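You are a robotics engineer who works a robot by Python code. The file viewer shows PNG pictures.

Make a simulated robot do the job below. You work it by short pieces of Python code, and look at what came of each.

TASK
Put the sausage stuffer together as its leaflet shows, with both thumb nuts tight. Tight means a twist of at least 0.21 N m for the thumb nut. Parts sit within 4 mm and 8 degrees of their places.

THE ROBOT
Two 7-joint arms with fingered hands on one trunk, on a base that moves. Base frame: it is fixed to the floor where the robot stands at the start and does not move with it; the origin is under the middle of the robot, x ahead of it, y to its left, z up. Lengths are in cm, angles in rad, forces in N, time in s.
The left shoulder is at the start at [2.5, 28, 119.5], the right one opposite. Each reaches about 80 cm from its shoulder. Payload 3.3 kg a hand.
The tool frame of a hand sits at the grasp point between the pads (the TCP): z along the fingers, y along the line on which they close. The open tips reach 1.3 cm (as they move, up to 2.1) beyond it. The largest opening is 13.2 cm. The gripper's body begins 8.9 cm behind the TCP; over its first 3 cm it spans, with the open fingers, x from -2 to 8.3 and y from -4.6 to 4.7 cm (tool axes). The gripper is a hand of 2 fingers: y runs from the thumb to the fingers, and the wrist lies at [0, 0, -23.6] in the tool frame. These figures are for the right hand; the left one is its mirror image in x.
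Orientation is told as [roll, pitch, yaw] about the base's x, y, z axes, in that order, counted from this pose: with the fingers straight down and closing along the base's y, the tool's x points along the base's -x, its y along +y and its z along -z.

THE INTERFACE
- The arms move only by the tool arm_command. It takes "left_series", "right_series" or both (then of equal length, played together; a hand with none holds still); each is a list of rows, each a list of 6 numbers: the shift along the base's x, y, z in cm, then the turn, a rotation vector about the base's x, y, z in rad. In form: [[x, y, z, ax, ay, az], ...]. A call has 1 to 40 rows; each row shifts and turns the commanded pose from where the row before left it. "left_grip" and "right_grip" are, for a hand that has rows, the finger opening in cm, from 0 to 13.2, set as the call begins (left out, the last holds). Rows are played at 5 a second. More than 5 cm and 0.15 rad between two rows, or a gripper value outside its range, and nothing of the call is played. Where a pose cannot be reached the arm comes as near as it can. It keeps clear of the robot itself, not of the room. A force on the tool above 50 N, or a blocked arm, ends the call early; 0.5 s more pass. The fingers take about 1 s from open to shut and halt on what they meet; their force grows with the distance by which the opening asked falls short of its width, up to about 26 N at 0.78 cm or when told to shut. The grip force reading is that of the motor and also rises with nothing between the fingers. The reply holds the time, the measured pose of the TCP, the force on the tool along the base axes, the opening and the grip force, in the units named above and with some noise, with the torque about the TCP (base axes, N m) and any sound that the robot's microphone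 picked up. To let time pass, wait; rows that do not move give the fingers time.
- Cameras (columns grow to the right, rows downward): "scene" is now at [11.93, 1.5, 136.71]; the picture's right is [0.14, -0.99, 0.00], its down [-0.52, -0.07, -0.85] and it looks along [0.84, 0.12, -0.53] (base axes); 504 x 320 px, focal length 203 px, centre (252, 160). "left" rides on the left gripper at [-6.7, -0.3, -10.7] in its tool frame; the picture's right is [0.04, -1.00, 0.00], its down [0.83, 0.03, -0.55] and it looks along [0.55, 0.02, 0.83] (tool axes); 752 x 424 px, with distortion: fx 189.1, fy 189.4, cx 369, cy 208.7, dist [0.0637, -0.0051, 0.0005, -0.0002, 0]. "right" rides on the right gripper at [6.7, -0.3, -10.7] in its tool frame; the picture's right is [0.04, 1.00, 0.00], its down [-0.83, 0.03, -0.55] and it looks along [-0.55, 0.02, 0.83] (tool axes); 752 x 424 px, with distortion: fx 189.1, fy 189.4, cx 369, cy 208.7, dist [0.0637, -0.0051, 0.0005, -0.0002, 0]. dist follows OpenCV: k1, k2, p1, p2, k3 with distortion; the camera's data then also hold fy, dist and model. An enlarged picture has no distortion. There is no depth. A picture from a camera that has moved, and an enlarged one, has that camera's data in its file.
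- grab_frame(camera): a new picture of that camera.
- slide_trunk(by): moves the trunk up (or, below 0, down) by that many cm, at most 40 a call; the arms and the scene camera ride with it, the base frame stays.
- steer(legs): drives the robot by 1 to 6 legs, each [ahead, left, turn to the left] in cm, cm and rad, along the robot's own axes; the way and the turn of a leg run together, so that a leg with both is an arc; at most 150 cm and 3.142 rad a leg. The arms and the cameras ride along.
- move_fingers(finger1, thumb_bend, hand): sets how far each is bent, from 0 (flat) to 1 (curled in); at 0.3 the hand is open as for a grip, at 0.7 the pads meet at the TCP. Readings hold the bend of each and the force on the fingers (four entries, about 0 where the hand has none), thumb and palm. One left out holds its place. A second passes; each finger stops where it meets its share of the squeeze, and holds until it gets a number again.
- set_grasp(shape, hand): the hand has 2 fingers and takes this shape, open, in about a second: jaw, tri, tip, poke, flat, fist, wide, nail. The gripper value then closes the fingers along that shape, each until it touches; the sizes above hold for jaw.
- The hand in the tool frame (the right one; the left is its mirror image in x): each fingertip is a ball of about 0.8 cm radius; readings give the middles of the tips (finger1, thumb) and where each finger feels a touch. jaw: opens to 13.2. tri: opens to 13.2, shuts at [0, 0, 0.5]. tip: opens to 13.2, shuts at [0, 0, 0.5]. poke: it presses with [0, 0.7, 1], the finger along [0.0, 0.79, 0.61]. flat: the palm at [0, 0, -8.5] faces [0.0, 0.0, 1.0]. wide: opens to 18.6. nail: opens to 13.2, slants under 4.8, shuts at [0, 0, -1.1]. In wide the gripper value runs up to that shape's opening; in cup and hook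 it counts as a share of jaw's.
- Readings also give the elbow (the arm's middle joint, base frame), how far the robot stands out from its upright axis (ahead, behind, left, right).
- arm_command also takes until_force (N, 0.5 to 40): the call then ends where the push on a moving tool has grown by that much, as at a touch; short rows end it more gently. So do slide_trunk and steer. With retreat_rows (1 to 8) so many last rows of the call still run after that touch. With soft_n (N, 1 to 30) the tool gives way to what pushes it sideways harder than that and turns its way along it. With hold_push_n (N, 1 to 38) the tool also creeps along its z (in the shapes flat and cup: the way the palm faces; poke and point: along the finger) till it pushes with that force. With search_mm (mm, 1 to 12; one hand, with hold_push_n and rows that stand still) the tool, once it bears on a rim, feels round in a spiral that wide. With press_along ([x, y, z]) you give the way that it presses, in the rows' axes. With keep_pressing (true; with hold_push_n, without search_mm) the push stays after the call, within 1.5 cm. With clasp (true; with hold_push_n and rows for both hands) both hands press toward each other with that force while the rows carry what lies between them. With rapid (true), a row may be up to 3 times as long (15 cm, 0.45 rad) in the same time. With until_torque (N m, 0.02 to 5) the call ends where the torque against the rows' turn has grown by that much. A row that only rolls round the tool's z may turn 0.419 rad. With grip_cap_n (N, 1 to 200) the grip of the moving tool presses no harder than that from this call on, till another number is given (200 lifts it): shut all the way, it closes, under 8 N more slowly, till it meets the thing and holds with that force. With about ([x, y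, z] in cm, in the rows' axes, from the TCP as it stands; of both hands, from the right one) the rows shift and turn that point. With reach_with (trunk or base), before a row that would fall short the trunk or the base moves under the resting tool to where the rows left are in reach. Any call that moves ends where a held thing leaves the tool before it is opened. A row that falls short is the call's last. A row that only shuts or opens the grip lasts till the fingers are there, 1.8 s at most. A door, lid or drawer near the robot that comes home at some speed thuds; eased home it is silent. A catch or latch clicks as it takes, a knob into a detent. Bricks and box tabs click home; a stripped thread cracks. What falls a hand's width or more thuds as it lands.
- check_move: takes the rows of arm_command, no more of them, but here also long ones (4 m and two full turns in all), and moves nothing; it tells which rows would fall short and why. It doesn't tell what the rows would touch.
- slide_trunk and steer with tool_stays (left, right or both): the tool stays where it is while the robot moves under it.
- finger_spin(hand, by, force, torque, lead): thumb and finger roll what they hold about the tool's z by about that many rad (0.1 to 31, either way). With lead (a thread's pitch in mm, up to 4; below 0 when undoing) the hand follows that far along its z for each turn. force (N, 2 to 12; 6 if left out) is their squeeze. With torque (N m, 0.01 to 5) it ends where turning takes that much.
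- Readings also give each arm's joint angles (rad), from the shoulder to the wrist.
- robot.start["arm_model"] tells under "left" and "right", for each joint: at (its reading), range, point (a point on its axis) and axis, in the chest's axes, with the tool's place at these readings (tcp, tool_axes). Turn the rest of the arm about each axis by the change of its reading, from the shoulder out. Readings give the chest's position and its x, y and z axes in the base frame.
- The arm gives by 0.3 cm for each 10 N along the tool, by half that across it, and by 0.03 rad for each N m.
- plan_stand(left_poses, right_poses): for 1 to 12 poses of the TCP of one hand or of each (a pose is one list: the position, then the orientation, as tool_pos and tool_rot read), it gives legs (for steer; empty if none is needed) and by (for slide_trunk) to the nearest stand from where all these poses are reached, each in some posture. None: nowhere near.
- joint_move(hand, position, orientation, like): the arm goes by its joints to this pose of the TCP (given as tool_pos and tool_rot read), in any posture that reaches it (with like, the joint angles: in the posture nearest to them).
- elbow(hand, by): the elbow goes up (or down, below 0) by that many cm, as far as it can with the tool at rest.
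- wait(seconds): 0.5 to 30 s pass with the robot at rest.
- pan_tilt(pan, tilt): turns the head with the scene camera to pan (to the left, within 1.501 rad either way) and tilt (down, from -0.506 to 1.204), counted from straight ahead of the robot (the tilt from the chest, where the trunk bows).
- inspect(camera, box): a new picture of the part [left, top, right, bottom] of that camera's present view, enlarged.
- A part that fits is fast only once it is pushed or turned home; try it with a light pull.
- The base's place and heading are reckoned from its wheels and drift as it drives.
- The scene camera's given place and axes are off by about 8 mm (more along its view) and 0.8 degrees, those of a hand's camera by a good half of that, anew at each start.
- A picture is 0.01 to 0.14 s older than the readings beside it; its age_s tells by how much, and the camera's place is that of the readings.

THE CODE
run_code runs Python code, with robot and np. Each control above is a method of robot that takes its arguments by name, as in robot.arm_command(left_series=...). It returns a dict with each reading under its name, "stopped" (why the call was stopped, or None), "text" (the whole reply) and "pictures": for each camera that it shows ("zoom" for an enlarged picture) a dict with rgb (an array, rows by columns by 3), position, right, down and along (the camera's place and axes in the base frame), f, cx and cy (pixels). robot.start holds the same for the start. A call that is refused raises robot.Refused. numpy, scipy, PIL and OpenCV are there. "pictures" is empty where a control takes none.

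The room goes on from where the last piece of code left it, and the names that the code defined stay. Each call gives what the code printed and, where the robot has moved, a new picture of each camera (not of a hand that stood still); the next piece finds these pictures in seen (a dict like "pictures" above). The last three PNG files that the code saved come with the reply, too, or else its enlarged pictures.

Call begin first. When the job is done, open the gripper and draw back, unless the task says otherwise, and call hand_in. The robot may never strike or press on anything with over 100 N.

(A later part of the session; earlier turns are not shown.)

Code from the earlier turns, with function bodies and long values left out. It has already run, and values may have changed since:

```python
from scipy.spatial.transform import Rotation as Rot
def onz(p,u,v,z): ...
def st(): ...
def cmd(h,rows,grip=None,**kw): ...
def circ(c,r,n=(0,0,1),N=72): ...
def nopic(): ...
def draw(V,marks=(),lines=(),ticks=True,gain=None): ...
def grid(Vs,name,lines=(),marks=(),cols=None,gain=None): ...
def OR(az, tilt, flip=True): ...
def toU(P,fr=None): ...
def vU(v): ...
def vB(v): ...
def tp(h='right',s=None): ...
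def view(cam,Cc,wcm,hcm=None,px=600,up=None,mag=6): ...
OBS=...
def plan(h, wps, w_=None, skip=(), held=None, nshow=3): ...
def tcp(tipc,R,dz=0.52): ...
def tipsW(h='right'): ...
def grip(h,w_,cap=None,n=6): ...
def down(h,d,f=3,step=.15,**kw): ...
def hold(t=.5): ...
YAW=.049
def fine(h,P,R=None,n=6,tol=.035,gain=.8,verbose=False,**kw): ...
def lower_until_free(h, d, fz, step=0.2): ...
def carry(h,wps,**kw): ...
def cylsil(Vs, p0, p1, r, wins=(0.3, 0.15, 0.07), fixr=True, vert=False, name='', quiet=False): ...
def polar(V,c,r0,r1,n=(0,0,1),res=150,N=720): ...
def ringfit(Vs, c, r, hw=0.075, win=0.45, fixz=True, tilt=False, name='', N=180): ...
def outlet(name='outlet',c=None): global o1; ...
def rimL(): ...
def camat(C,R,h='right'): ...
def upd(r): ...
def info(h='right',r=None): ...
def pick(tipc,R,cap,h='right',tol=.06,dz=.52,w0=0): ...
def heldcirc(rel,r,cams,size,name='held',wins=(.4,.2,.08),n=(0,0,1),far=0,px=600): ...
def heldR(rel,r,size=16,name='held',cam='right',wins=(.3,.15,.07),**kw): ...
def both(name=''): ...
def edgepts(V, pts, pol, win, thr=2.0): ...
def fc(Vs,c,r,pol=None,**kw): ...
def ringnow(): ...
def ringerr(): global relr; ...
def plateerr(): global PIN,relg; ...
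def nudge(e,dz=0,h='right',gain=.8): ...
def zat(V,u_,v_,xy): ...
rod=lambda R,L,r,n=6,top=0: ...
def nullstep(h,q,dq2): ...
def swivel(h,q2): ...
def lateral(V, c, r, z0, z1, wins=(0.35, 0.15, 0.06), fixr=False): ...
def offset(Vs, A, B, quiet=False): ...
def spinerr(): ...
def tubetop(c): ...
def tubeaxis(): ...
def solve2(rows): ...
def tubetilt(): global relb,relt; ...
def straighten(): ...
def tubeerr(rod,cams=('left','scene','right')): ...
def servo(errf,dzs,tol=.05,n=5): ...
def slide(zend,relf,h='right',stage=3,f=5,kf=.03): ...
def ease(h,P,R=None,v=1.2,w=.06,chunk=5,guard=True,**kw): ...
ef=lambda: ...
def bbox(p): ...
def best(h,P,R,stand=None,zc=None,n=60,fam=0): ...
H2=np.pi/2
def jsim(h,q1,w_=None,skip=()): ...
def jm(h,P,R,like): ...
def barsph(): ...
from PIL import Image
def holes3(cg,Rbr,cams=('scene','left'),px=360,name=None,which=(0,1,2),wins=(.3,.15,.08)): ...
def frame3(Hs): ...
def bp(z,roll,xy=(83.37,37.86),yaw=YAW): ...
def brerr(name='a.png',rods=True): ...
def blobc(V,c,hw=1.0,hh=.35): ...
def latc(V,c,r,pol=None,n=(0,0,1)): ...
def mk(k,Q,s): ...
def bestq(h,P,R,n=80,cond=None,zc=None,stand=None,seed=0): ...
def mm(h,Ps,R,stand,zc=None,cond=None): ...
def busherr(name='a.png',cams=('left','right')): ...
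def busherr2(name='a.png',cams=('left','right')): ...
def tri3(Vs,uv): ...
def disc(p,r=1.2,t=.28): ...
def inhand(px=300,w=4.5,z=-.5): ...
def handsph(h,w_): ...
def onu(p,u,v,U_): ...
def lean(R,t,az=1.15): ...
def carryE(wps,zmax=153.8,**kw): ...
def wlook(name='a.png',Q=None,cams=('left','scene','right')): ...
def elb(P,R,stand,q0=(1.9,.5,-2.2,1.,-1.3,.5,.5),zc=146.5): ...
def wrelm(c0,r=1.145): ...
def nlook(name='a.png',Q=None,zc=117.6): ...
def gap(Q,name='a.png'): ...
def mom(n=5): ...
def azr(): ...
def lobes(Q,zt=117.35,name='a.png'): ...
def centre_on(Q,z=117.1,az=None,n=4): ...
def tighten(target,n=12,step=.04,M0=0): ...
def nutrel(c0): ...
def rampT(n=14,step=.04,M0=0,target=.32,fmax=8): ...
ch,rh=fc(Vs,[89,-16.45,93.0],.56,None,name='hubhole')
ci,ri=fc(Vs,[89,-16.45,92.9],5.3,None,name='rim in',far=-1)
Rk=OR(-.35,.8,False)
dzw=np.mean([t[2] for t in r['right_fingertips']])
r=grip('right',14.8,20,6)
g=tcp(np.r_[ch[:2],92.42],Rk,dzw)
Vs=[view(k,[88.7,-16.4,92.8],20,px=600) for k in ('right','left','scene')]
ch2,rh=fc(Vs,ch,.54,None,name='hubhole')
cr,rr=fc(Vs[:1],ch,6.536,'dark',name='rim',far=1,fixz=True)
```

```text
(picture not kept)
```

```python
ok=pick([88.75,-16.5,92.42],Rk,20,dz=dzw);print(tipsW())
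cmd('right',[[0,0,.15,0,0,0]]*4+[[0]*6]);r=hold(3);info()
def wheelfit(name='a.png',cams=('right','left'),c0=None):
    P,R=tp('right');c0=P+R@hrel if c0 is None else c0
    Vs=[view(k,c0-[0,0,.5],17,px=600) for k in cams]
    p=fc(Vs,c0,6.5,'dark',name='rim',far=1,tilt=True);n=Rot.from_rotvec([p[4],p[5],0]).apply([0,0,1])
    c,rr=fc(Vs,p[:3],.54,None,name='hub',n=n)
    grid(Vs,name,lines=[circ(p[:3],p[3],n),circ(c,rr,n)]);nopic();return c,n,p
P,R=tp('right');c,n,p=wheelfit(c0=np.array([88.8,-16.5,93.6]));hrel=R.T@(c-P);print(hrel)
```

```text
pos err [-0.01 -0.01 -0.02]
r P [ 88.43 -16.35  92.76] az 2.791 tilt 0.803 yr -0.004 F [-0.8 -0.3  1.4] M [ 0.01  0.03 -0.01] w 12.67 g 20.1 q [ 0.8  1.1 -2.2  1.3  0.2 -0.7  0.9]
  forces [19.6, 0.0, 0.1, 0.0, 19.2, 0.0] touch [[0.02, 6.46, 0.39], [0.0, -6.5, 0.11]]
[[ 91.25  -9.99  92.3 ]
 [ 86.39 -23.11  92.43]]
r P [ 88.37 -16.39  93.31] az 2.790 tilt 0.796 yr 0.000 F [-0.  -0.7 -1. ] M [-0.02  0.02  0.  ] w 12.67 g 19.6 q [ 0.8  1.1 -2.2  1.3  0.2 -0.7  0.9]
rim          [ 88.94 -16.61  93.47] r 6.550 med 0.004 n 98 tilt mrad [10.71 10.8 ]
hub          [ 89.06 -16.5   93.45] r 0.555 med 0.005 n 135 
[-0.58  0.14  0.39]
at 1835 s; pictures: scene, right, a.png, none.png
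```

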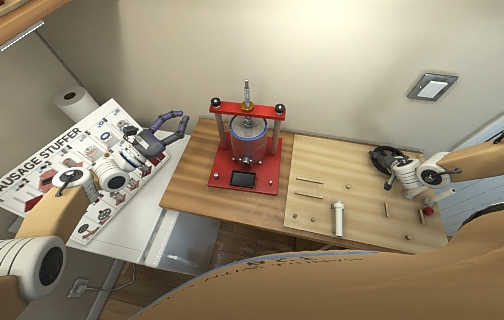

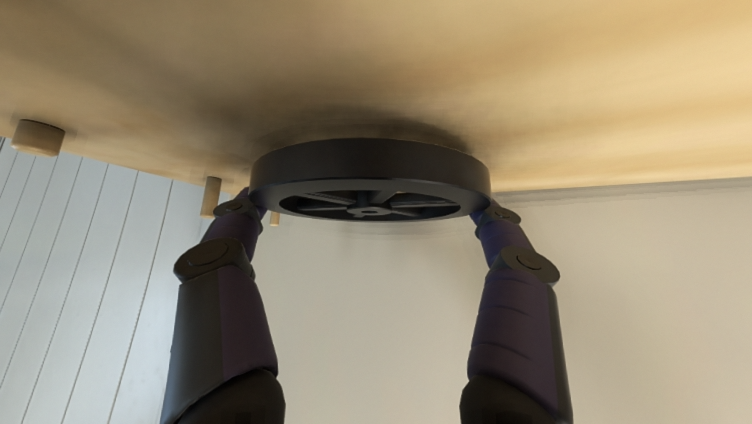

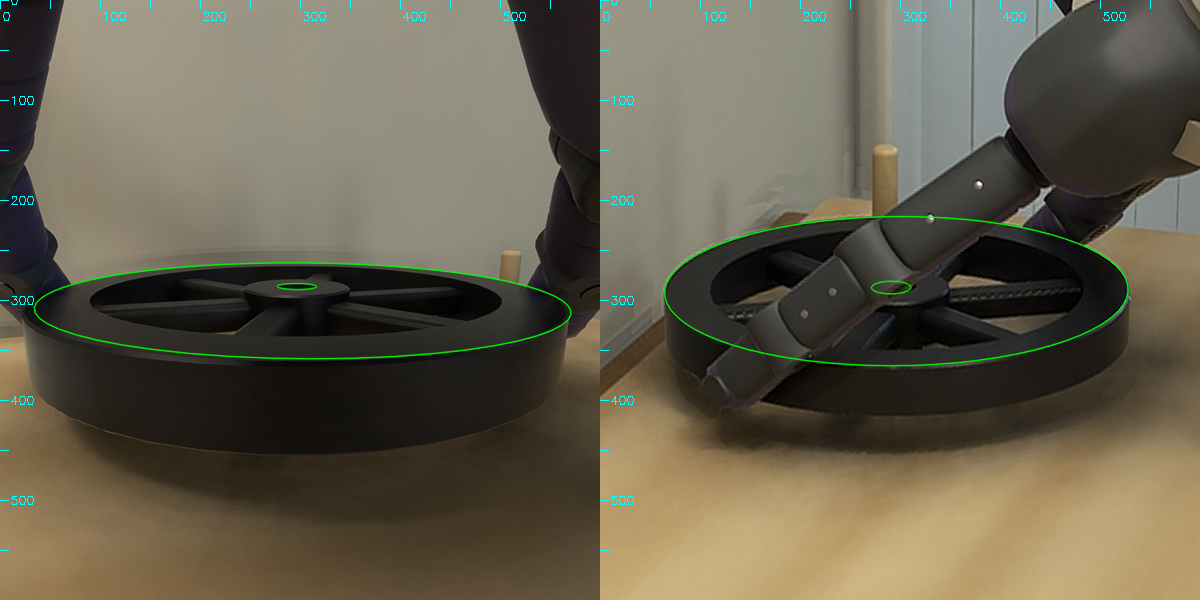

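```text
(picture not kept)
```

```python
cmd('right',[[0,0,.35,0,0,0]]*7+[[0]*6]);r=hold(5);info();print(r.get('right_touch'))
hrel=np.array([-.5,.0,.3]);c,n,p=wheelfit();P,R=tp('right');hrel=R.T@(p[:3]-P);print(hrel)
OBS.pop('wheel',None)
held=[(R.T@(p[:3]-P+np.array([5.9*np.cos(t),5.9*np.sin(t),-.7])),.9) for t in np.arange(12)*np.pi/6]+[(R.T@(p[:3]-P+[0,0,-1.4]),1.0)]
azt=-.35+YAW+2*np.pi/3;Rt=OR(azt,.8,False)
wp=[(P+[-1,1,6],Rk),([84,-6,107],OR(.4,.7,False)),([82.5,6,115],OR(1.3,.8,False)),([82.5,18,126],OR(1.7,.9,False)),([83.3,29,128.6],OR(azt,.87,False)),([83.5,37,128.4],Rt)]
plan('right',wp+[([83.5,37,124.8],Rt)],w_=12.7,held=held,nshow=3)
```

```text
r P [ 88.49 -16.24  95.76] az 2.791 tilt 0.795 yr 0.001 F [ 0.6 -0.7 -1.7] M [ 0.02  0.01 -0.02] w 12.67 g 19.8 q [ 0.9  1.2 -2.1  1.4  0.1 -0.8  0.9]
[[-0.04, 6.47, 0.33], [0.03, -6.53, 0.09]]
rim          [ 88.93 -16.55  95.99] r 6.531 med 0.002 n 90 tilt mrad [10.57  9.94]
hub          [ 88.86 -16.45  96.01] r 0.521 med 0.005 n 184 
[-0.52 -0.14  0.21]
 -> [ 87.49 -15.24 101.76] margin 0.79 [ 0.3  1.4 -1.2  1.7  0.  -0.9  0.6] wall-HELD 1.5; nozB-palm 3.9; table-HELD 3.9
 -> [ 84.  -6. 107.] margin 0.57 [ 0.1  1.7 -1.1  1.9  0.1 -0.3  0.1] wall-HELD 2.6; nozB-HELD 5.0; table-HELD 9.3
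 -> [ 82.5   6.  115. ] margin 0.56 [ 0.2  1.6 -0.7  1.8 -0.4  0.4 -0.5] wall-HELD 6.0; shelf-elbow 11.8; nozB-HELD 12.0
 -> [ 82.5  18.  126. ] margin 0.45 [ 1.3  1.3 -1.2  1.6 -1.   0.6 -0.7] wall-wrist 6.3; shelf-j5 6.7; nutR-HELD 6.9
 -> [ 83.3  29.  128.6] margin 0.47 [ 1.6  0.9 -1.5  1.4 -1.   0.6 -0.6] spindleA-HELD 2.8; shelf-j5 3.8; wall-wrist 3.9
 -> [ 83.5  37.  128.4] margin 0.52 [ 1.7  0.6 -1.6  1.2 -0.9  0.5 -0.5] spindleA-HELD 0.9; shelf-j5 2.7; wall-wrist 3.9
 -> [ 83.5  37.  124.8] margin 0.53 [ 1.6  0.6 -1.6  1.2 -0.9  0.5 -0.5] spindleA-HELD -1.4; shelf-j5 3.8; wall-wrist 4.0
  check: every row is in reach
at 1842 s; pictures: scene, right, a.png, none.png
```

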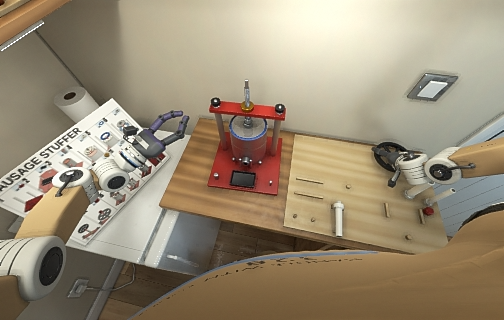

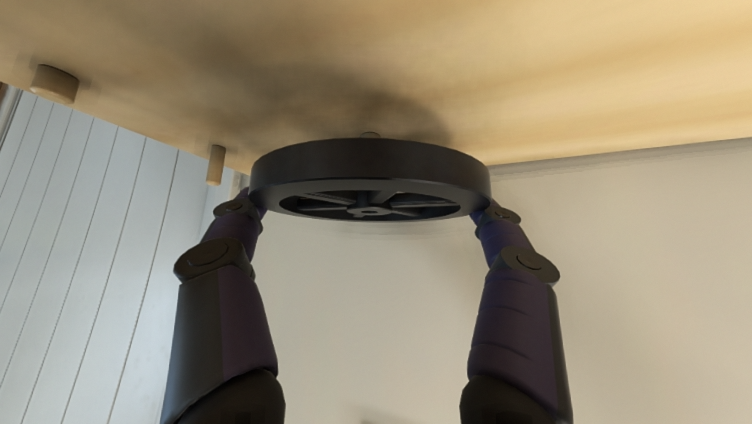

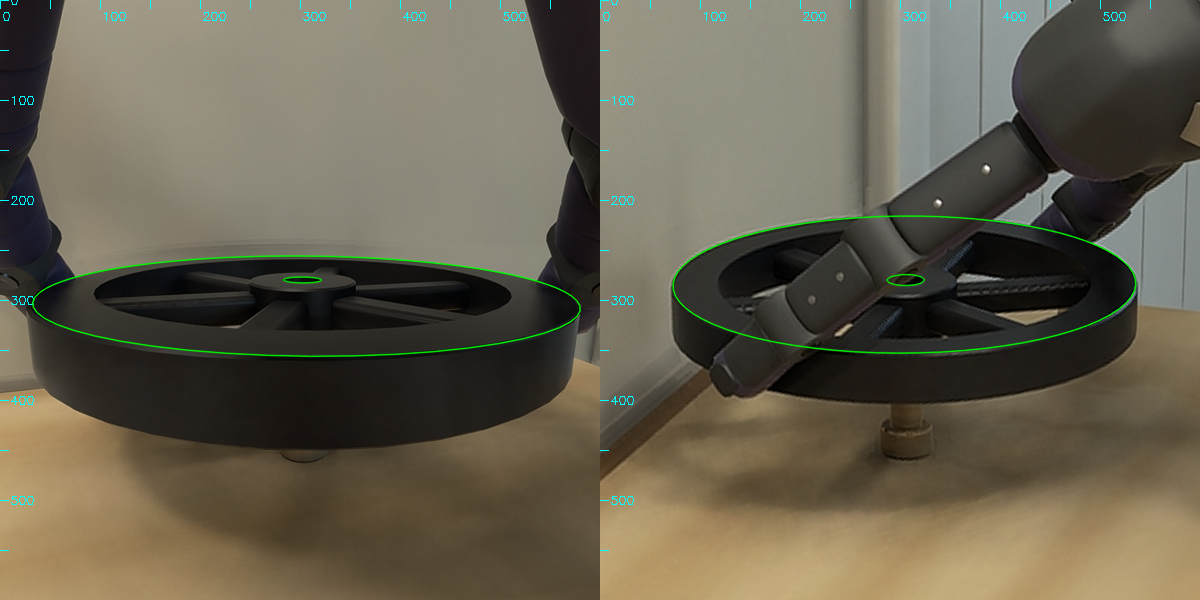

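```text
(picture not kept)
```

```python
Vs=[view(c_,[83.3,37.7,124],6,px=450) for c_ in ('left','scene')]
a,b,rr=cylsil(Vs,np.array([83.5,37.75,123]),np.array([83.5,37.75,124.8]),.5,vert=True,name='pin');PIN=a[:2].copy()
nrelw=R.T@n
def level(Rr,nrel_):
    n_=Rr@nrel_;return Rot.from_rotvec(np.cross(n_,[0,0,1])).as_matrix()@Rr
Rt=level(OR(azt,.8,False),nrelw)
Pt=np.r_[PIN,127.6]-Rt@hrel
wp=[(P+[-1,1,6],Rk),([84,-6,107],OR(.4,.72,False)),([82.5,6,115],OR(1.3,.8,False)),([82.5,18,125],OR(1.7,.88,False)),([83.3,28.5,128],OR(azt,.85,False)),(Pt,Rt)]
ok=carry('right',wp,v=1.3,w=.05);print(toU(st()['right_elbow']))
c,n,p=wheelfit(cams=('right','left','scene'))
```

```text
pin        [ 83.56  37.74 123.  ] [ 83.56  37.74 124.8 ] r 0.500 med 0.006 n 47
r P [ 83.29  37.05 127.29] az -1.350 tilt 0.812 yr -0.010 F [ 0.1 -0.4 -0.5] M [-0.   -0.02 -0.01] w 12.60 g 19.9 q [ 1.6  0.7 -1.5  1.3 -1.   0.5 -0.5]
[ 72.93  -0.12 147.82]
rim          [ 83.25  37.75 127.44] r 6.592 med 0.008 n 93 tilt mrad [-12.28 -18.93]
hub          [ 83.45  37.84 127.39] r 0.547 med 0.003 n 154
at 1871 s; pictures: scene, right, a.png, none.png
```

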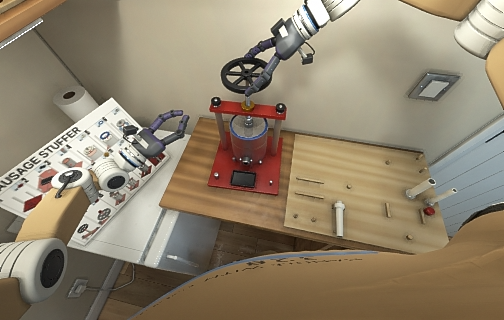

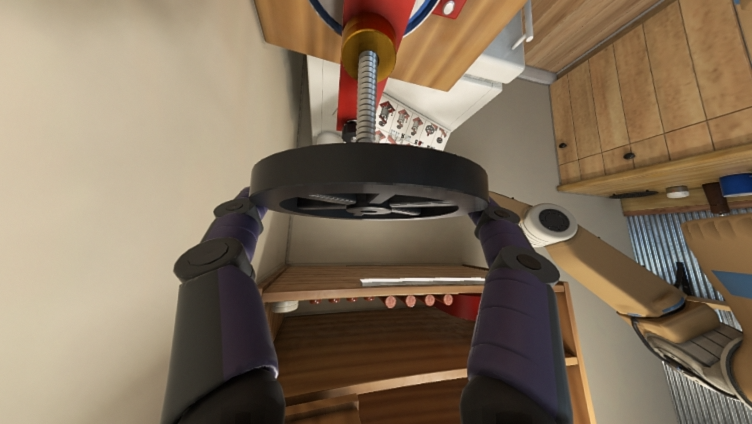

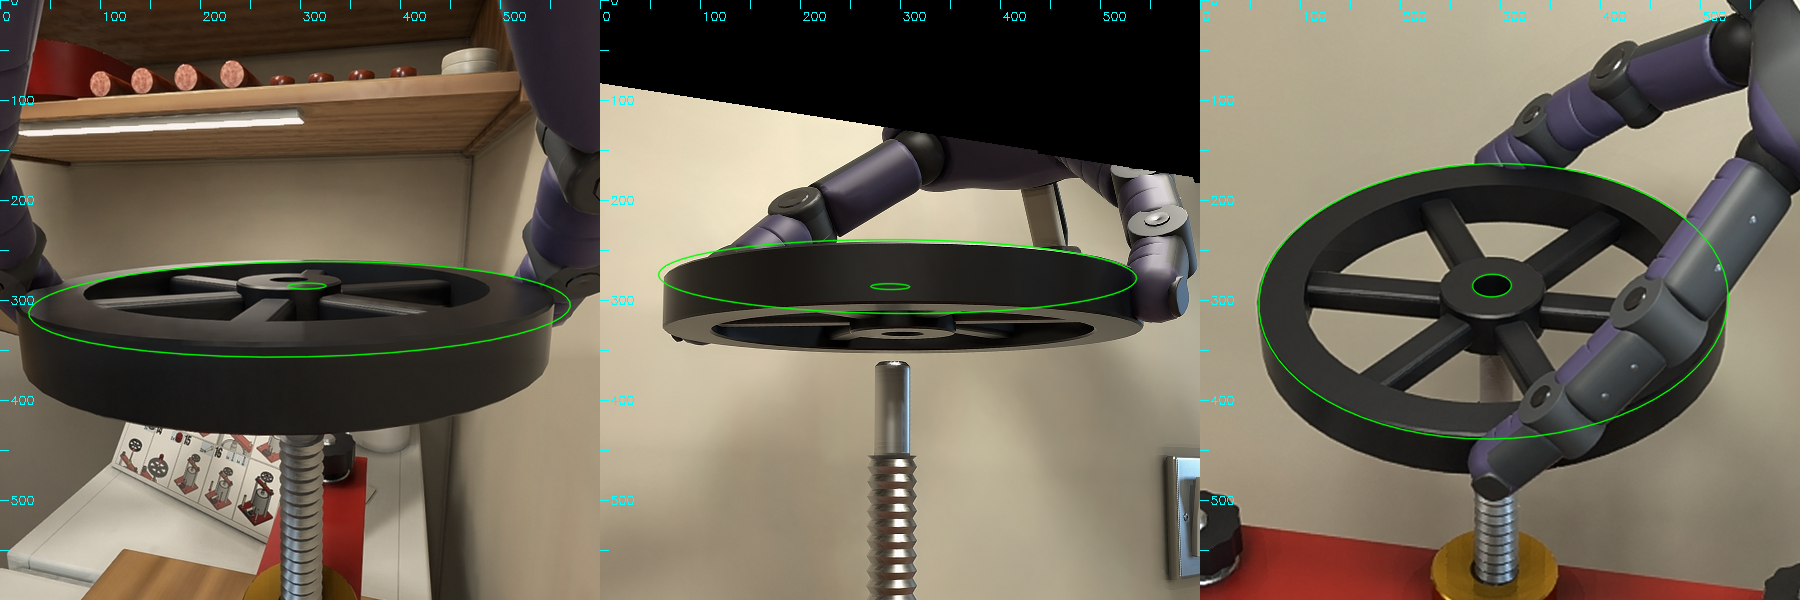

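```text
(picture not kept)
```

```python
nudge([.33,-.05],-.25,gain=1);info()
def whlook(name='a.png'):
    P,R=tp('right');c0=P+R@hrel;ims=[]
    for k in ('left','scene','right'):
        V=view(k,np.r_[PIN,125.3 if k!='right' else 124.3],5.5 if k!='right' else 8,px=550)
        if k=='left': n,a,rr,sd=lateral(V,np.r_[PIN,0],.5,123,124.9)
        elif k=='scene': n,a,rr,sd=lateral(V,np.r_[PIN,0],.5,123.0,124.0)
        else: n,a,rr,sd=lateral(V,np.r_[PIN,0],.66,119.5,121)
        n3=np.r_[n,0];cc=np.r_[PIN,0]+n3*(a-PIN@n)
        ims.append(draw(V,(),[np.array([cc+s*.54*n3+[0,0,120],cc+s*.54*n3+[0,0,128]]) for s in (1,-1)],gain=1.3))
    Image.fromarray(np.hstack(ims)).save(name);nopic()
whlook()
P,R=tp('right');c0=P+R@hrel
V=view('right',c0-[0,0,.5],17,px=700);fc([V],c0,5.27,None,name='inner right',far=-1,tilt=True,fixr=True)
V=view('left',c0-[0,0,1],17,px=700);fc([V],c0-[0,0,1.45],5.27,None,name='inner bottom left',tilt=True,fixr=True)
V=view('scene',c0-[0,0,1],17,px=700);fc([V],c0,5.27,None,name='inner scene',far=-1,tilt=True,fixr=True);nopic()
```

```text
r P [ 83.66  36.99 127.  ] az -1.350 tilt 0.812 yr -0.010 F [ 0.5 -0.9 -1.5] M [-0.02 -0.01  0.04] w 12.60 g 20.5 q [ 1.6  0.7 -1.5  1.3 -1.   0.5 -0.5]
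inner right  [ 83.75  37.48 127.32] r 5.270 med 0.013 n 25 tilt mrad [24.04 28.25]
inner bottom left [ 83.29  37.75 125.75] r 5.270 med 0.003 n 105 tilt mrad [-19.05 -15.04]
inner scene  [ 83.2   37.59 127.58] r 5.270 med 0.006 n 40 tilt mrad [-31.16 -24.13]
at 1872 s; pictures: scene, right, a.png, none.png
```

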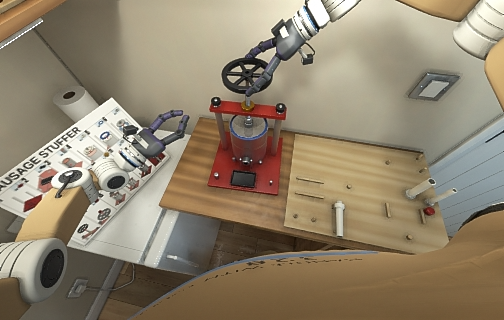

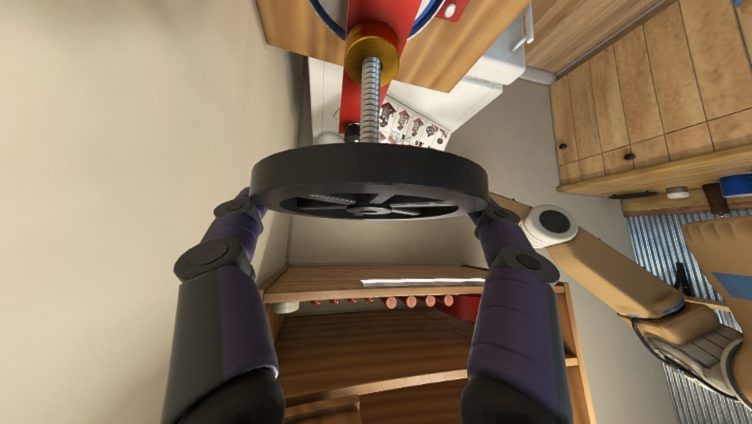

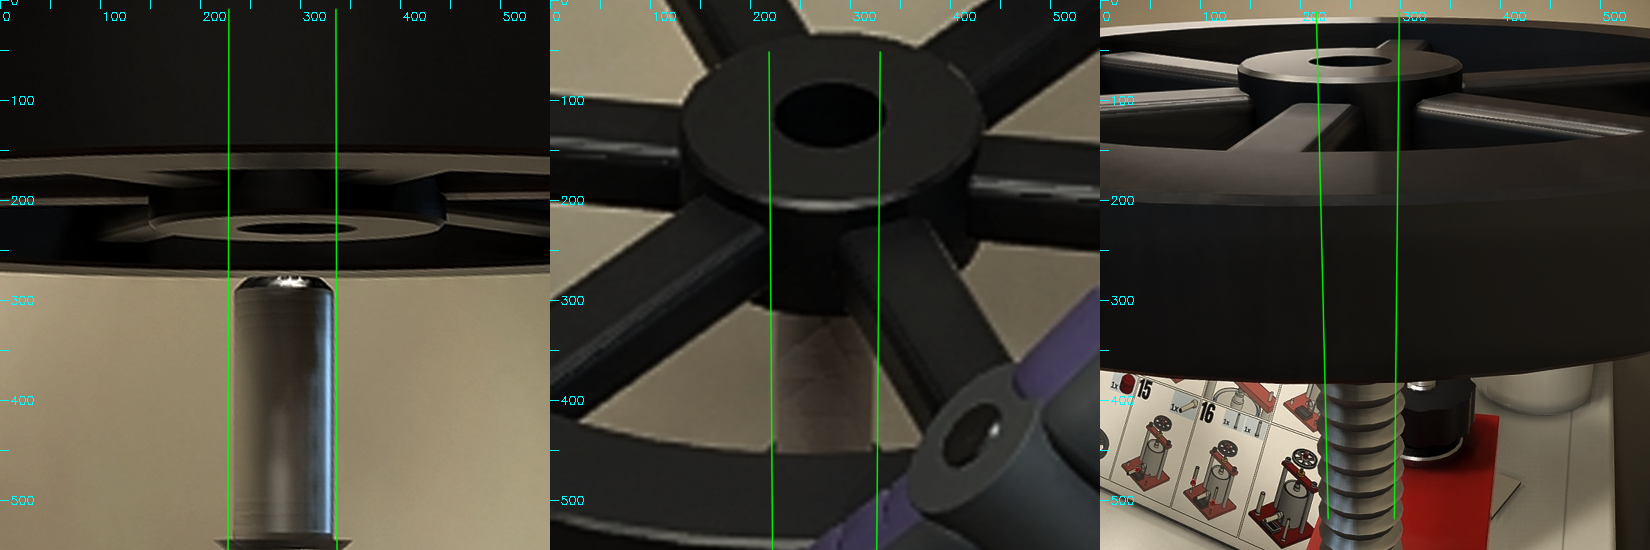

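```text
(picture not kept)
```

```python
cmd('right',[np.r_[vB([.04,.035,-.12]),vB([.008,.006,0])]]*2+[[0]*6]*2,until_force=3);info();whlook()
```

```text
r P [ 83.7   37.21 126.87] az -1.341 tilt 0.820 yr -0.001 F [-0.2  0.2 -0.4] M [-0.01  0.    0.02] w 12.60 g 20.2 q [ 1.6  0.7 -1.5  1.2 -1.   0.5 -0.5]
at 1873 s; pictures: scene, a.png, none.png
```

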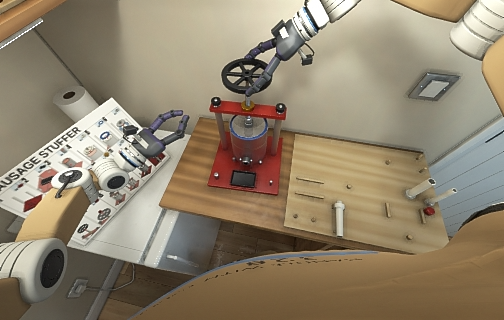

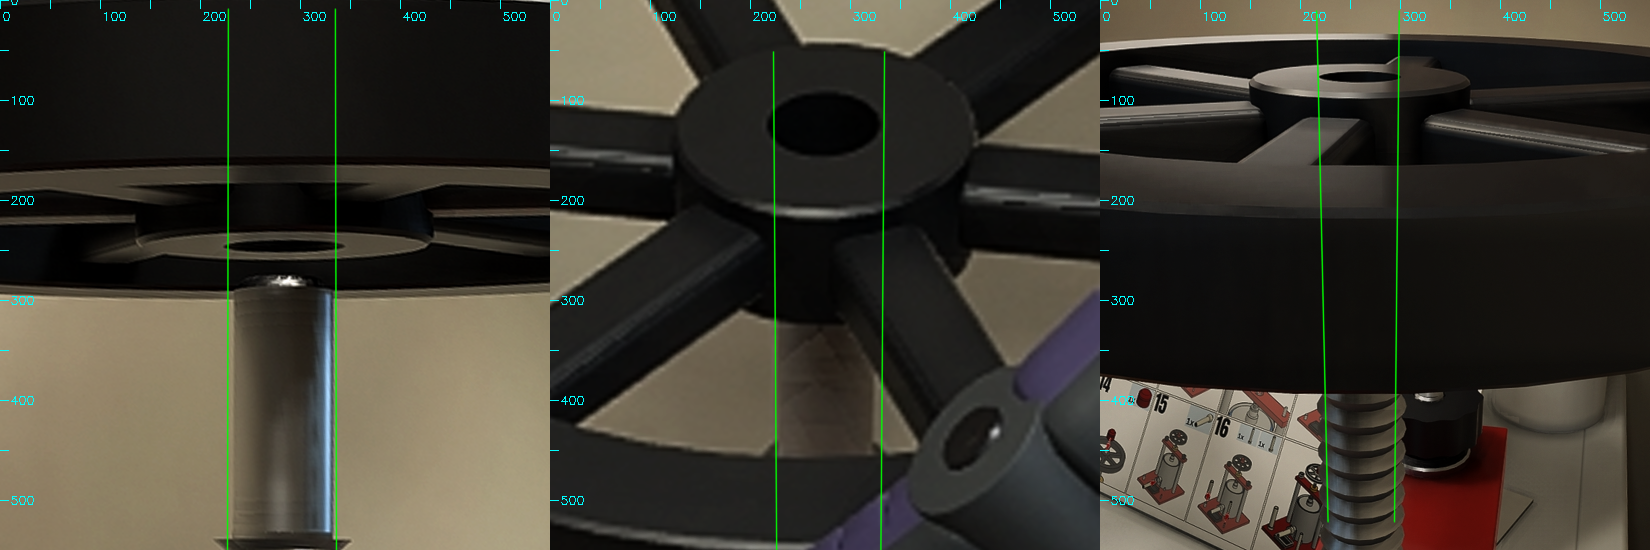

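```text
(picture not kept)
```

```python
r=down('right',1.3,f=3,step=.1);info()
if not r['stopped']:
    F=vU(cmd('right',[[0]*6]*3)['right_mean force'])
    if np.linalg.norm(F[:2])>1.5: cmd('right',[np.r_[vB(np.r_[np.clip(F[:2]*.03,-.1,.1),0]),0,0,0],[0]*6])
    r=down('right',2.0,f=4,step=.12);info()
Vs=[view(k,np.r_[PIN,123.8],7,px=500) for k in ('left','scene','right')];grid(Vs,'a.png',gain=1.3);nopic()
```

```text
r P [ 83.8   37.22 125.62] az -1.341 tilt 0.820 yr -0.001 F [-0.1  0.6 -1.8] M [-0.04 -0.01  0.02] w 12.60 g 19.7 q [ 1.6  0.7 -1.5  1.3 -0.9  0.5 -0.5]
  >> t=1880.6 stopped in row 17 (right hand): the force on the tool changed by as much as was asked; the commanded pose now lies on the row's line, as far along as the tool got
r P [ 83.65  37.14 123.94] az -1.341 tilt 0.820 yr -0.001 F [-0.7 -0.4 -0.8] M [-0.02  0.    0.03] w 12.59 g 19.8 q [ 1.6  0.7 -1.5  1.2 -0.9  0.5 -0.6]
at 1881 s; pictures: scene, right, a.png, none.png
```

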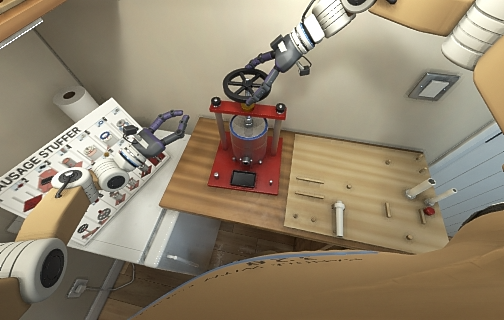

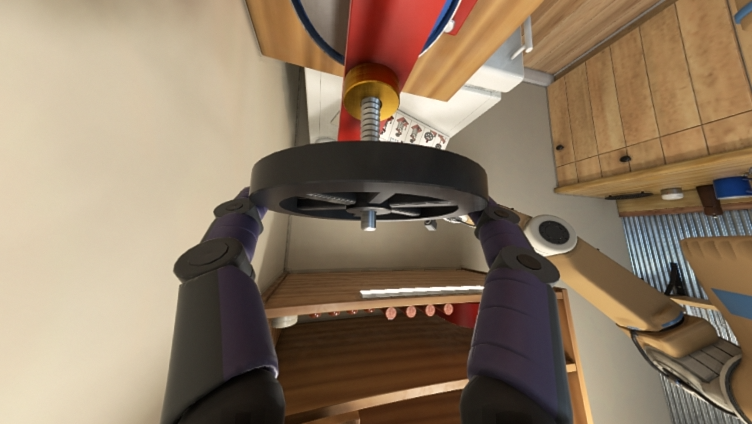

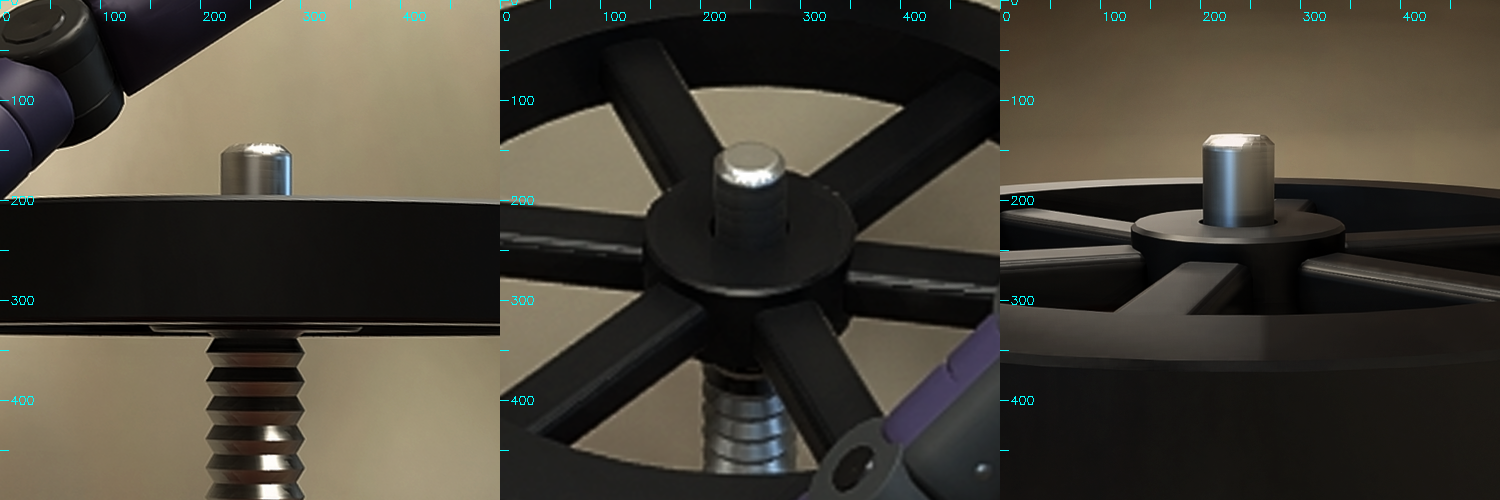

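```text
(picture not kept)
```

```python
down('right',.06,f=4);grip('right',14.8,20,6)
P,R=tp('right');OBS['wheelA']=(83.5,37.75,6.6,124.2)
carry('right',[(P+[.2,-1,2.2],R),(P+[.8,-11,2.8],OR(1.7,.88,False)),([81,12,121],OR(1.4,.8,False))],v=1.3,until_force=4)
upd(robot.set_grasp(shape='jaw',hand='right'));grip('right',4,10,5)
Vs=[view('scene',[83.5,37.75,121],26,px=600),view('left',[83.5,37.75,120],22,px=600),view('scene',[71,-25,93],16,px=600)]
sp=[np.array([[83.5,37.75,123.9],[83.5+6*np.cos(t),37.75+6*np.sin(t),123.9]]) for t in H2+YAW+np.arange(6)*np.pi/3]
grid(Vs,'a.png',lines=sp);nopic()
```

```text
r P [ 80.9   11.96 121.28] az -1.738 tilt 0.801 yr -0.003 F [-0.4  1.9  0. ] M [ 0.03 -0.04 -0.01] w 14.36 g 0.1 q [ 1.3  1.6 -1.4  2.  -0.7  0.3 -0.4]
at 1907 s; pictures: scene, right, a.png, none.png
```

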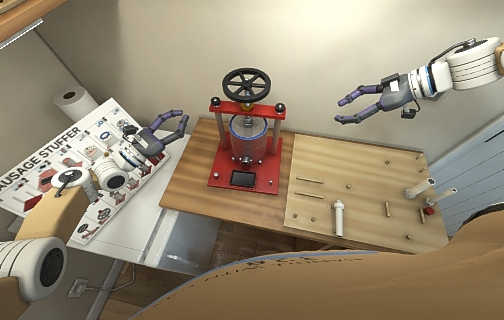

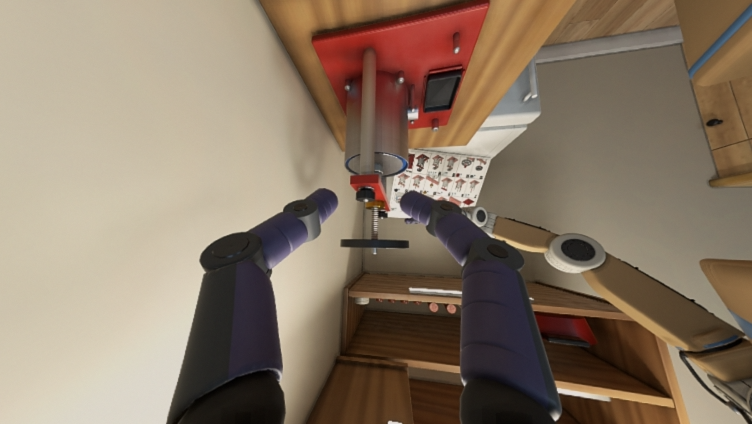

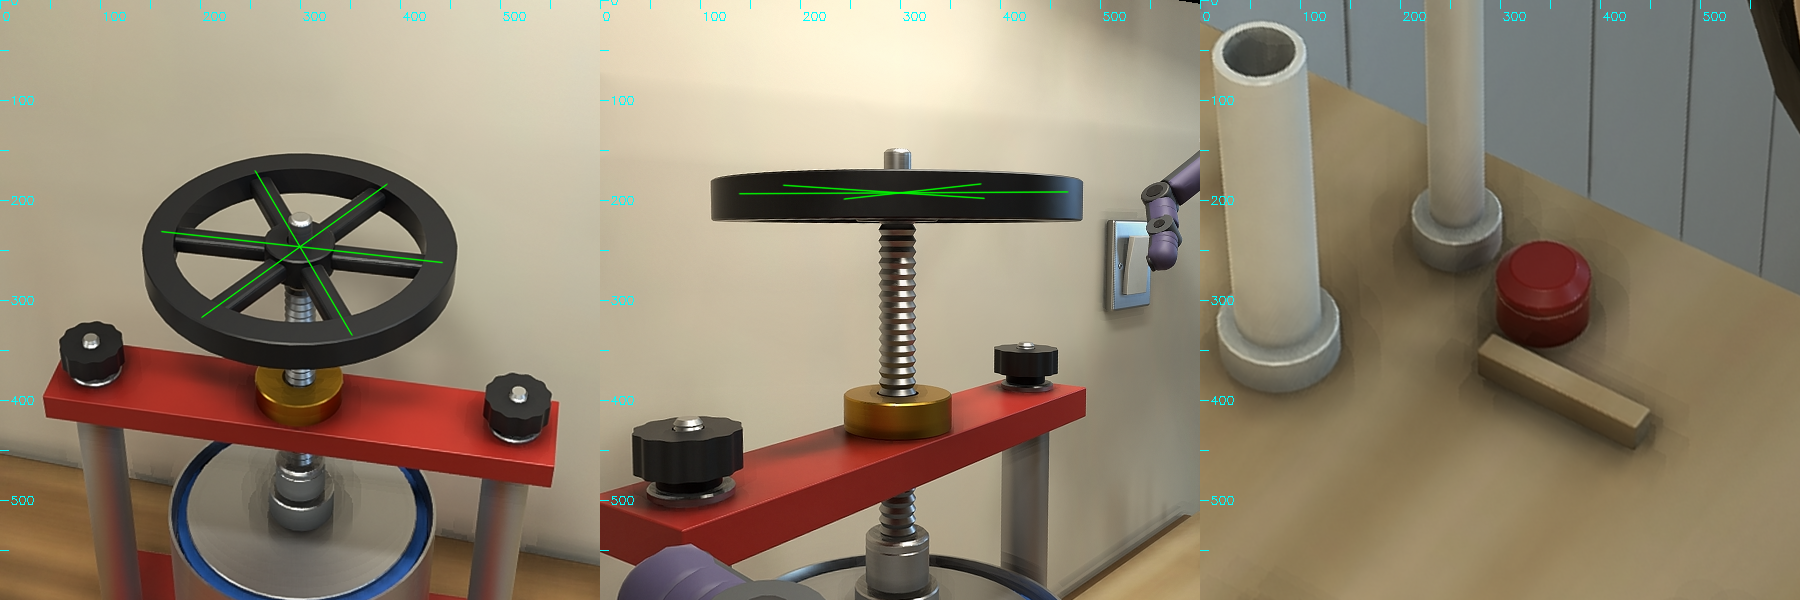

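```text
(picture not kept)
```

```python
V=Vs[2]
print('stick',onz(V,292,342,91.65),onz(V,440,412,91.65),'cap',onz(V,345,268,92.5),'nozS',onz(V,257,215,91.9),'nozB',onz(V,80,320,91.9),onz(V,58,52,101.8))
for i,u_ in enumerate(np.linspace(66.6,70.7,7)): OBS['stick%d'%i]=(u_,-24.35,.5,91.7)
OBS['pegC']=(60.9,-18.7,.65,92.3);OBS['nozB']=(76.3,-22,1.25,101.8);OBS['nozS']=(74.7,-28.2,.8,101.5);OBS['nozBc']=(76.3,-22,1.6,92);OBS['nozSc']=(74.7,-28.2,1.3,92)
for az in (-.55,-.7,-.85):
    Rk=OR(az,.78,False);g=tcp([71.1,-27.1,91.95],Rk)
    print(az);plan('right',[([77,0,112],OR(1.0,.6,False)),([72,-10,108],OR(.1,.55,False)),([68,-19,104],OR(-.5,.7,False)),(g-Rk[:,2]*2+[0,0,3],Rk),(g,Rk)],w_=3.6,skip=('cap','table'),nshow=4)
```

```text
stick [ 71.03 -24.64  91.65] [ 66.39 -24.61  91.65] cap [ 70.84 -27.04  92.5 ] nozS [ 74.27 -27.95  91.9 ] nozB [ 76.17 -22.08  91.9 ] [ 76.21 -22.   101.8 ]
-0.55
 -> [ 77.   0. 112.] margin 0.39 [ 0.6  1.8 -1.3  2.1 -0.3  0.  -0.3] shelf-j5 10.4; wall-j1 10.9; bridge0-tip 15.0; nutR-tip 15.1
 -> [ 72. -10. 108.] margin 0.18 [-0.   1.9 -1.4  2.3  0.4 -0.7  0.2] nozB-tip 9.8; shelf-elbow 11.0; nozS-j2 14.8; noz-tip 15.3
 -> [ 68. -19. 104.] margin 0.18 [-0.3  1.5 -1.5  2.2  1.2 -1.   0.1] nozB-tip 6.7; nozS-tip 8.9; shelf-elbow 11.2; stick1-tip 11.4
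 -> [ 69.59 -26.17  96.74] margin 0.37 [-0.3  1.4 -1.4  1.7  0.8 -0.9  0.5] nozB-j2 3.3; nozS-tip 3.7; stick6-tip 3.9; stick5-tip 3.9
 -> [ 70.79 -26.91  92.32] margin 0.68 [-0.2  1.3 -1.4  1.5  0.7 -0.8  0.6] stick6-tip 0.6; stick5-tip 1.2; pegC-cam 1.4; stick4-tip 1.9
  check: every row is in reach
-0.7
 -> [ 77.   0. 112.] margin 0.39 [ 0.6  1.8 -1.3  2.1 -0.3  0.  -0.3] shelf-j5 10.4; wall-j1 10.9; bridge0-tip 15.0; nutR-tip 15.1
 -> [ 72. -10. 108.] margin 0.18 [-0.   1.9 -1.4  2.3  0.4 -0.7  0.2] nozB-tip 9.8; shelf-elbow 11.0; nozS-j2 14.8; noz-tip 15.3
 -> [ 68. -19. 104.] margin 0.18 [-0.3  1.5 -1.5  2.2  1.2 -1.   0.1] nozB-tip 6.7; nozS-tip 8.9; shelf-elbow 11.2; stick1-tip 11.4
 -> [ 69.74 -25.96  96.74] margin 0.36 [-0.2  1.4 -1.4  1.8  0.6 -1.   0.7] nozB-j2 2.6; nozS-tip 3.4; stick6-tip 3.9; stick5-tip 4.0
 -> [ 70.82 -26.86  92.32] margin 0.78 [-0.2  1.3 -1.3  1.6  0.5 -1.   0.8] stick6-tip 0.9; pegC-cam 1.2; nozSc-tip 1.6; stick5-tip 1.6
  check: every row is in reach
-0.85
 -> [ 77.   0. 112.] margin 0.39 [ 0.6  1.8 -1.3  2.1 -0.3  0.  -0.3] shelf-j5 10.4; wall-j1 10.9; bridge0-tip 15.0; nutR-tip 15.1
 -> [ 72. -10. 108.] margin 0.18 [-0.   1.9 -1.4  2.3  0.4 -0.7  0.2] nozB-tip 9.8; shelf-elbow 11.0; nozS-j2 14.8; noz-tip 15.3
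 -> [ 68. -19. 104.] margin 0.18 [-0.3  1.5 -1.5  2.2  1.2 -1.   0.1] nozB-tip 6.7; nozS-tip 8.9; shelf-elbow 11.2; stick1-tip 11.4
 -> [ 69.93 -25.77  96.74] margin 0.36 [-0.2  1.4 -1.2  1.8  0.2 -1.2  1.1] nozB-j2 1.9; nozS-tip 3.1; stick6-tip 4.0; stick5-tip 4.2
 -> [ 70.86 -26.83  92.32] margin 0.75 [-0.1  1.3 -1.2  1.6  0.2 -1.   1.1] nozSc-tip 1.2; nozB-mid 1.2; stick6-tip 1.3; nozBc-j2 1.4
  check: every row is in reach
at 1907 s; pictures: scene
```

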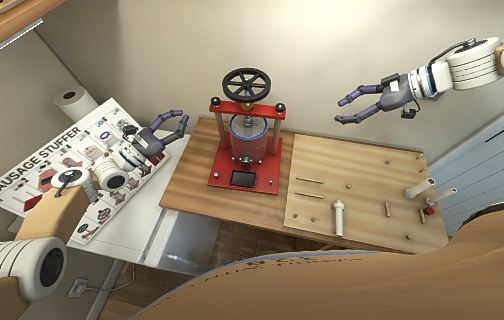

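```python
for i,u_ in enumerate(np.linspace(66.6,70.9,7)): OBS['stick%d'%i]=(u_,-24.6,.5,91.7)
Rk=OR(-.8,.78,False);g=tcp([70.9,-27.05,91.95],Rk);grip('right',3.7,10,3)
wp=[([78,0,111],OR(1.0,.6,False)),([74,-10,106],OR(.1,.5,False)),([69,-18,101],OR(-.5,.65,False)),(g-Rk[:,2]*2+[0,0,2],Rk)]
ok=carry('right',wp,v=1.6,w=.07,guard=False)
Vs=[view(k,[70.9,-27.05,92],9,px=550) for k in ('right','left','scene')]
cc,rc=fc(Vs,[70.9,-27.05,92.65],.8,None,name='captop')
grid(Vs,'a.png',lines=[circ(cc,rc)],marks=list(tipsW()));nopic()
```

```text
r P [ 69.69 -25.6   95.66] az 2.342 tilt 0.783 yr -0.001 F [ 0.1 -0.4  0.7] M [-0.04 -0.01 -0.01] w 3.72 g 0.0 q [ 0.5  1.4 -2.1  1.8  0.3 -1.1  1.2]
captop       [ 70.96 -27.2   92.69] r 0.884 med 0.010 n 181
at 1926 s; pictures: scene, right, a.png, none.png
```

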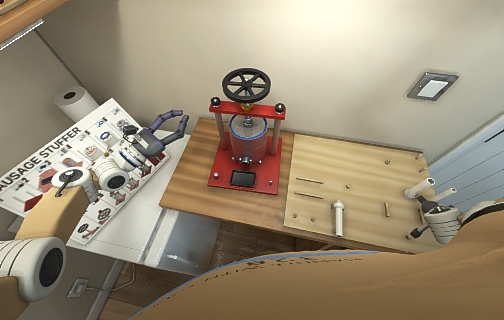

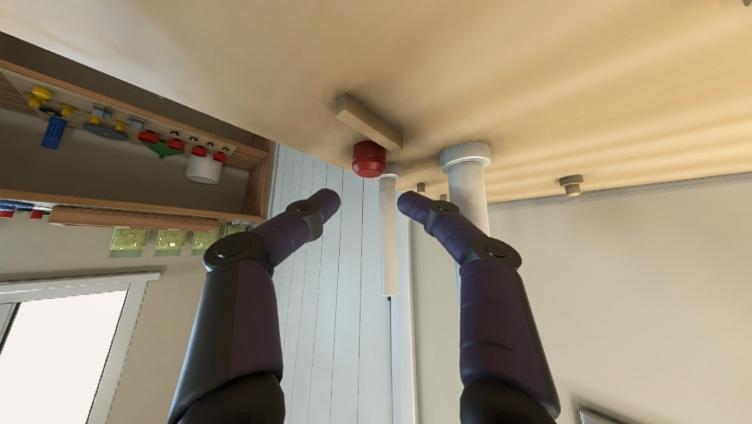

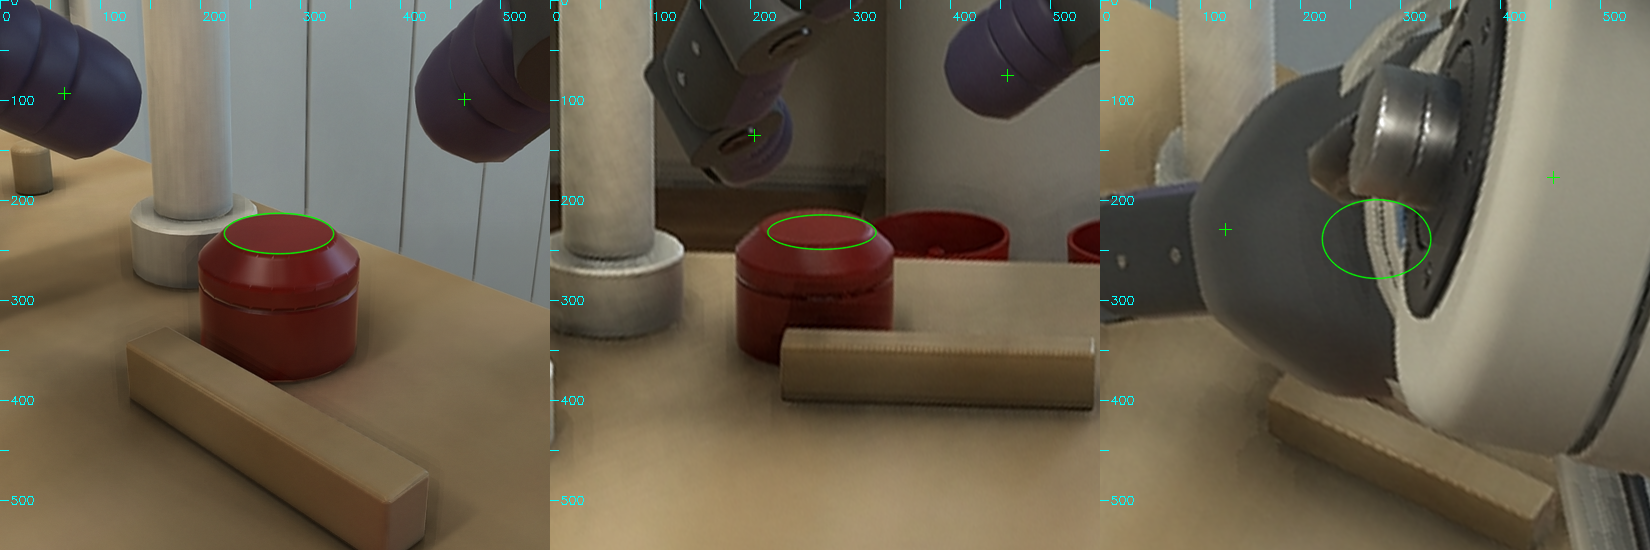

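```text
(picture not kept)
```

```python
tc=np.array([70.96,-27.18,91.98]);g=tcp(tc,Rk)
ease('right',g+[0,0,1.8],Rk,v=.6,guard=False,until_force=3);fine('right',g+[0,0,1.3],Rk,n=2,tol=.06,until_force=3)
ok=pick(tc,Rk,10);print(tipsW())
Vs=[view(k,[70.9,-27.05,92],7,px=550) for k in ('right','left')]
grid(Vs,'a.png',marks=list(tipsW()));nopic()
```

```text
pos err [-0.1   0.02  0.01]
r P [ 70.81 -26.94  92.34] az 2.333 tilt 0.781 yr -0.003 F [-0.1  0.3 -0.4] M [ 0.02 -0.01  0.  ] w 2.35 g 9.8 q [ 0.5  1.3 -2.   1.6  0.2 -1.1  1.3]
  forces [8.0, 0.0, 0.0, 0.1, 8.3, 0.0] touch [[-0.05, 1.18, 0.27], [-0.01, -1.29, 0.23]]
[[ 72.31 -25.98  92.08]
 [ 69.64 -28.4   92.07]]
at 1937 s; pictures: scene, right, a.png, none.png
```

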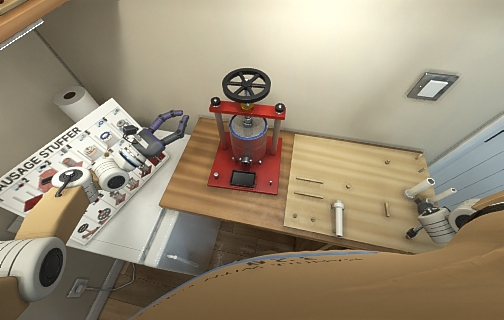

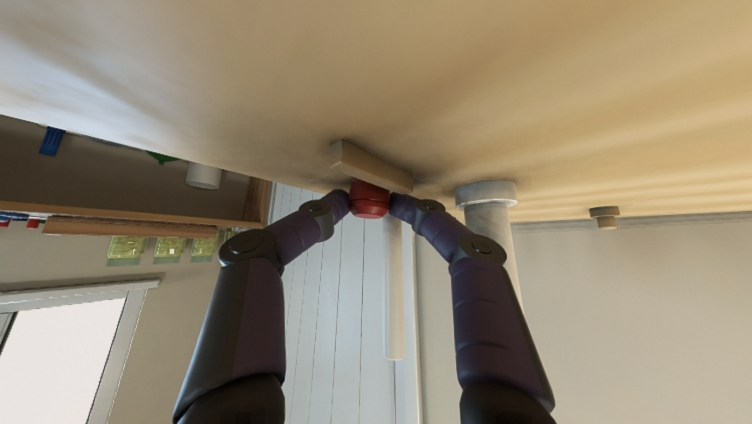

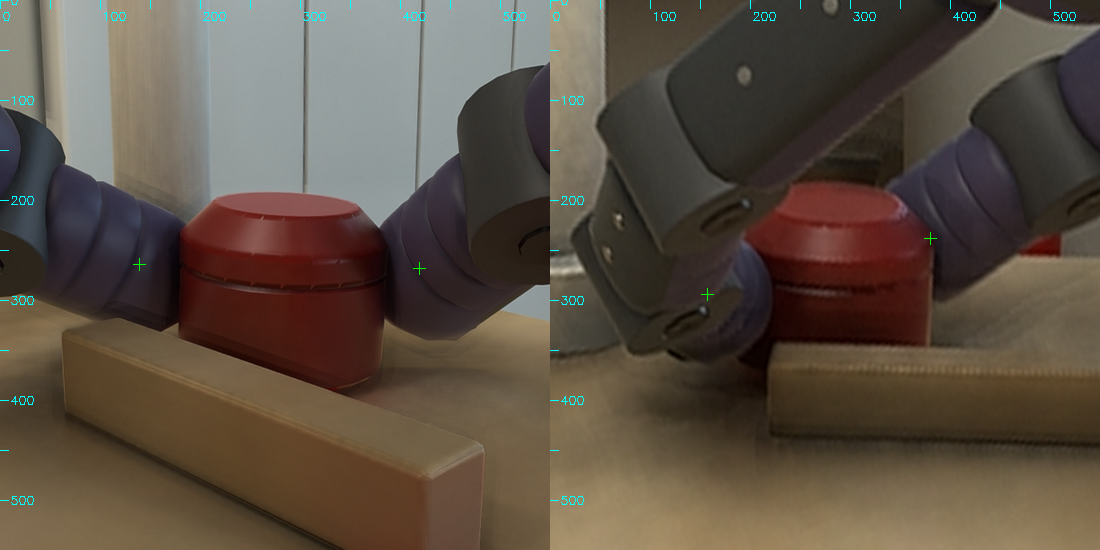

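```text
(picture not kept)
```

```python
grip('right',3.3,8,5);r=down('right',.4,f=2,step=.05);cmd('right',[[0,0,.05,0,0,0],[0]*6]);info()
r=grip('right',0,8,8);print(tipsW(),r.get('right_touch'))
ims=[inhand(380,5,.3)]
cmd('right',[[0,0,.25,0,0,0]]*5+[[0]*6])
for i in range(2):
    r=hold(5);print(r['right_width'],r['right_finger forces'],r.get('right_touch'));ims.append(inhand(380,5,.3))
P,R=tp('right');ims.append(view('left',P+R@[0,0,.3],5,px=380))
cc,rc=fc(ims[-2:],P+[.2,-.25,.45],.88,None,name='captop');crel2=R.T@(cc-P);print(crel2)
grid(ims,'a.png');nopic()
```

```text
>> t=1940.6 stopped in row 7 (right hand): the force on the tool changed by as much as was asked; the commanded pose now lies on the row's line, as far along as the tool got
r P [ 70.64 -26.78  92.26] az 2.333 tilt 0.781 yr -0.003 F [-0.  -0.9  0.6] M [ 0.01 -0.    0.02] w 3.29 g 0.6 q [ 0.5  1.3 -2.   1.6  0.1 -1.1  1.3]
[[ 72.26 -25.75  91.8 ]
 [ 69.5  -28.27  91.94]] [[-0.03, 1.26, 0.3], [-0.13, -1.29, 0.3]]
2.46 [2.0, 0.0, 0.0, 0.1, 2.1, 0.0] [[0.03, 1.3, 0.33], [-0.08, -1.32, 0.39]]
2.46 [2.0, 0.0, 0.0, 0.0, 2.2, 0.1] [[0.01, 1.26, 0.38], [-0.07, -1.26, 0.3]]
captop       [ 70.84 -27.13  94.  ] r 0.880 med 0.005 n 168 
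[-0.66  0.05 -0.3 ]
at 1955 s; pictures: scene, right, a.png, none.png
```

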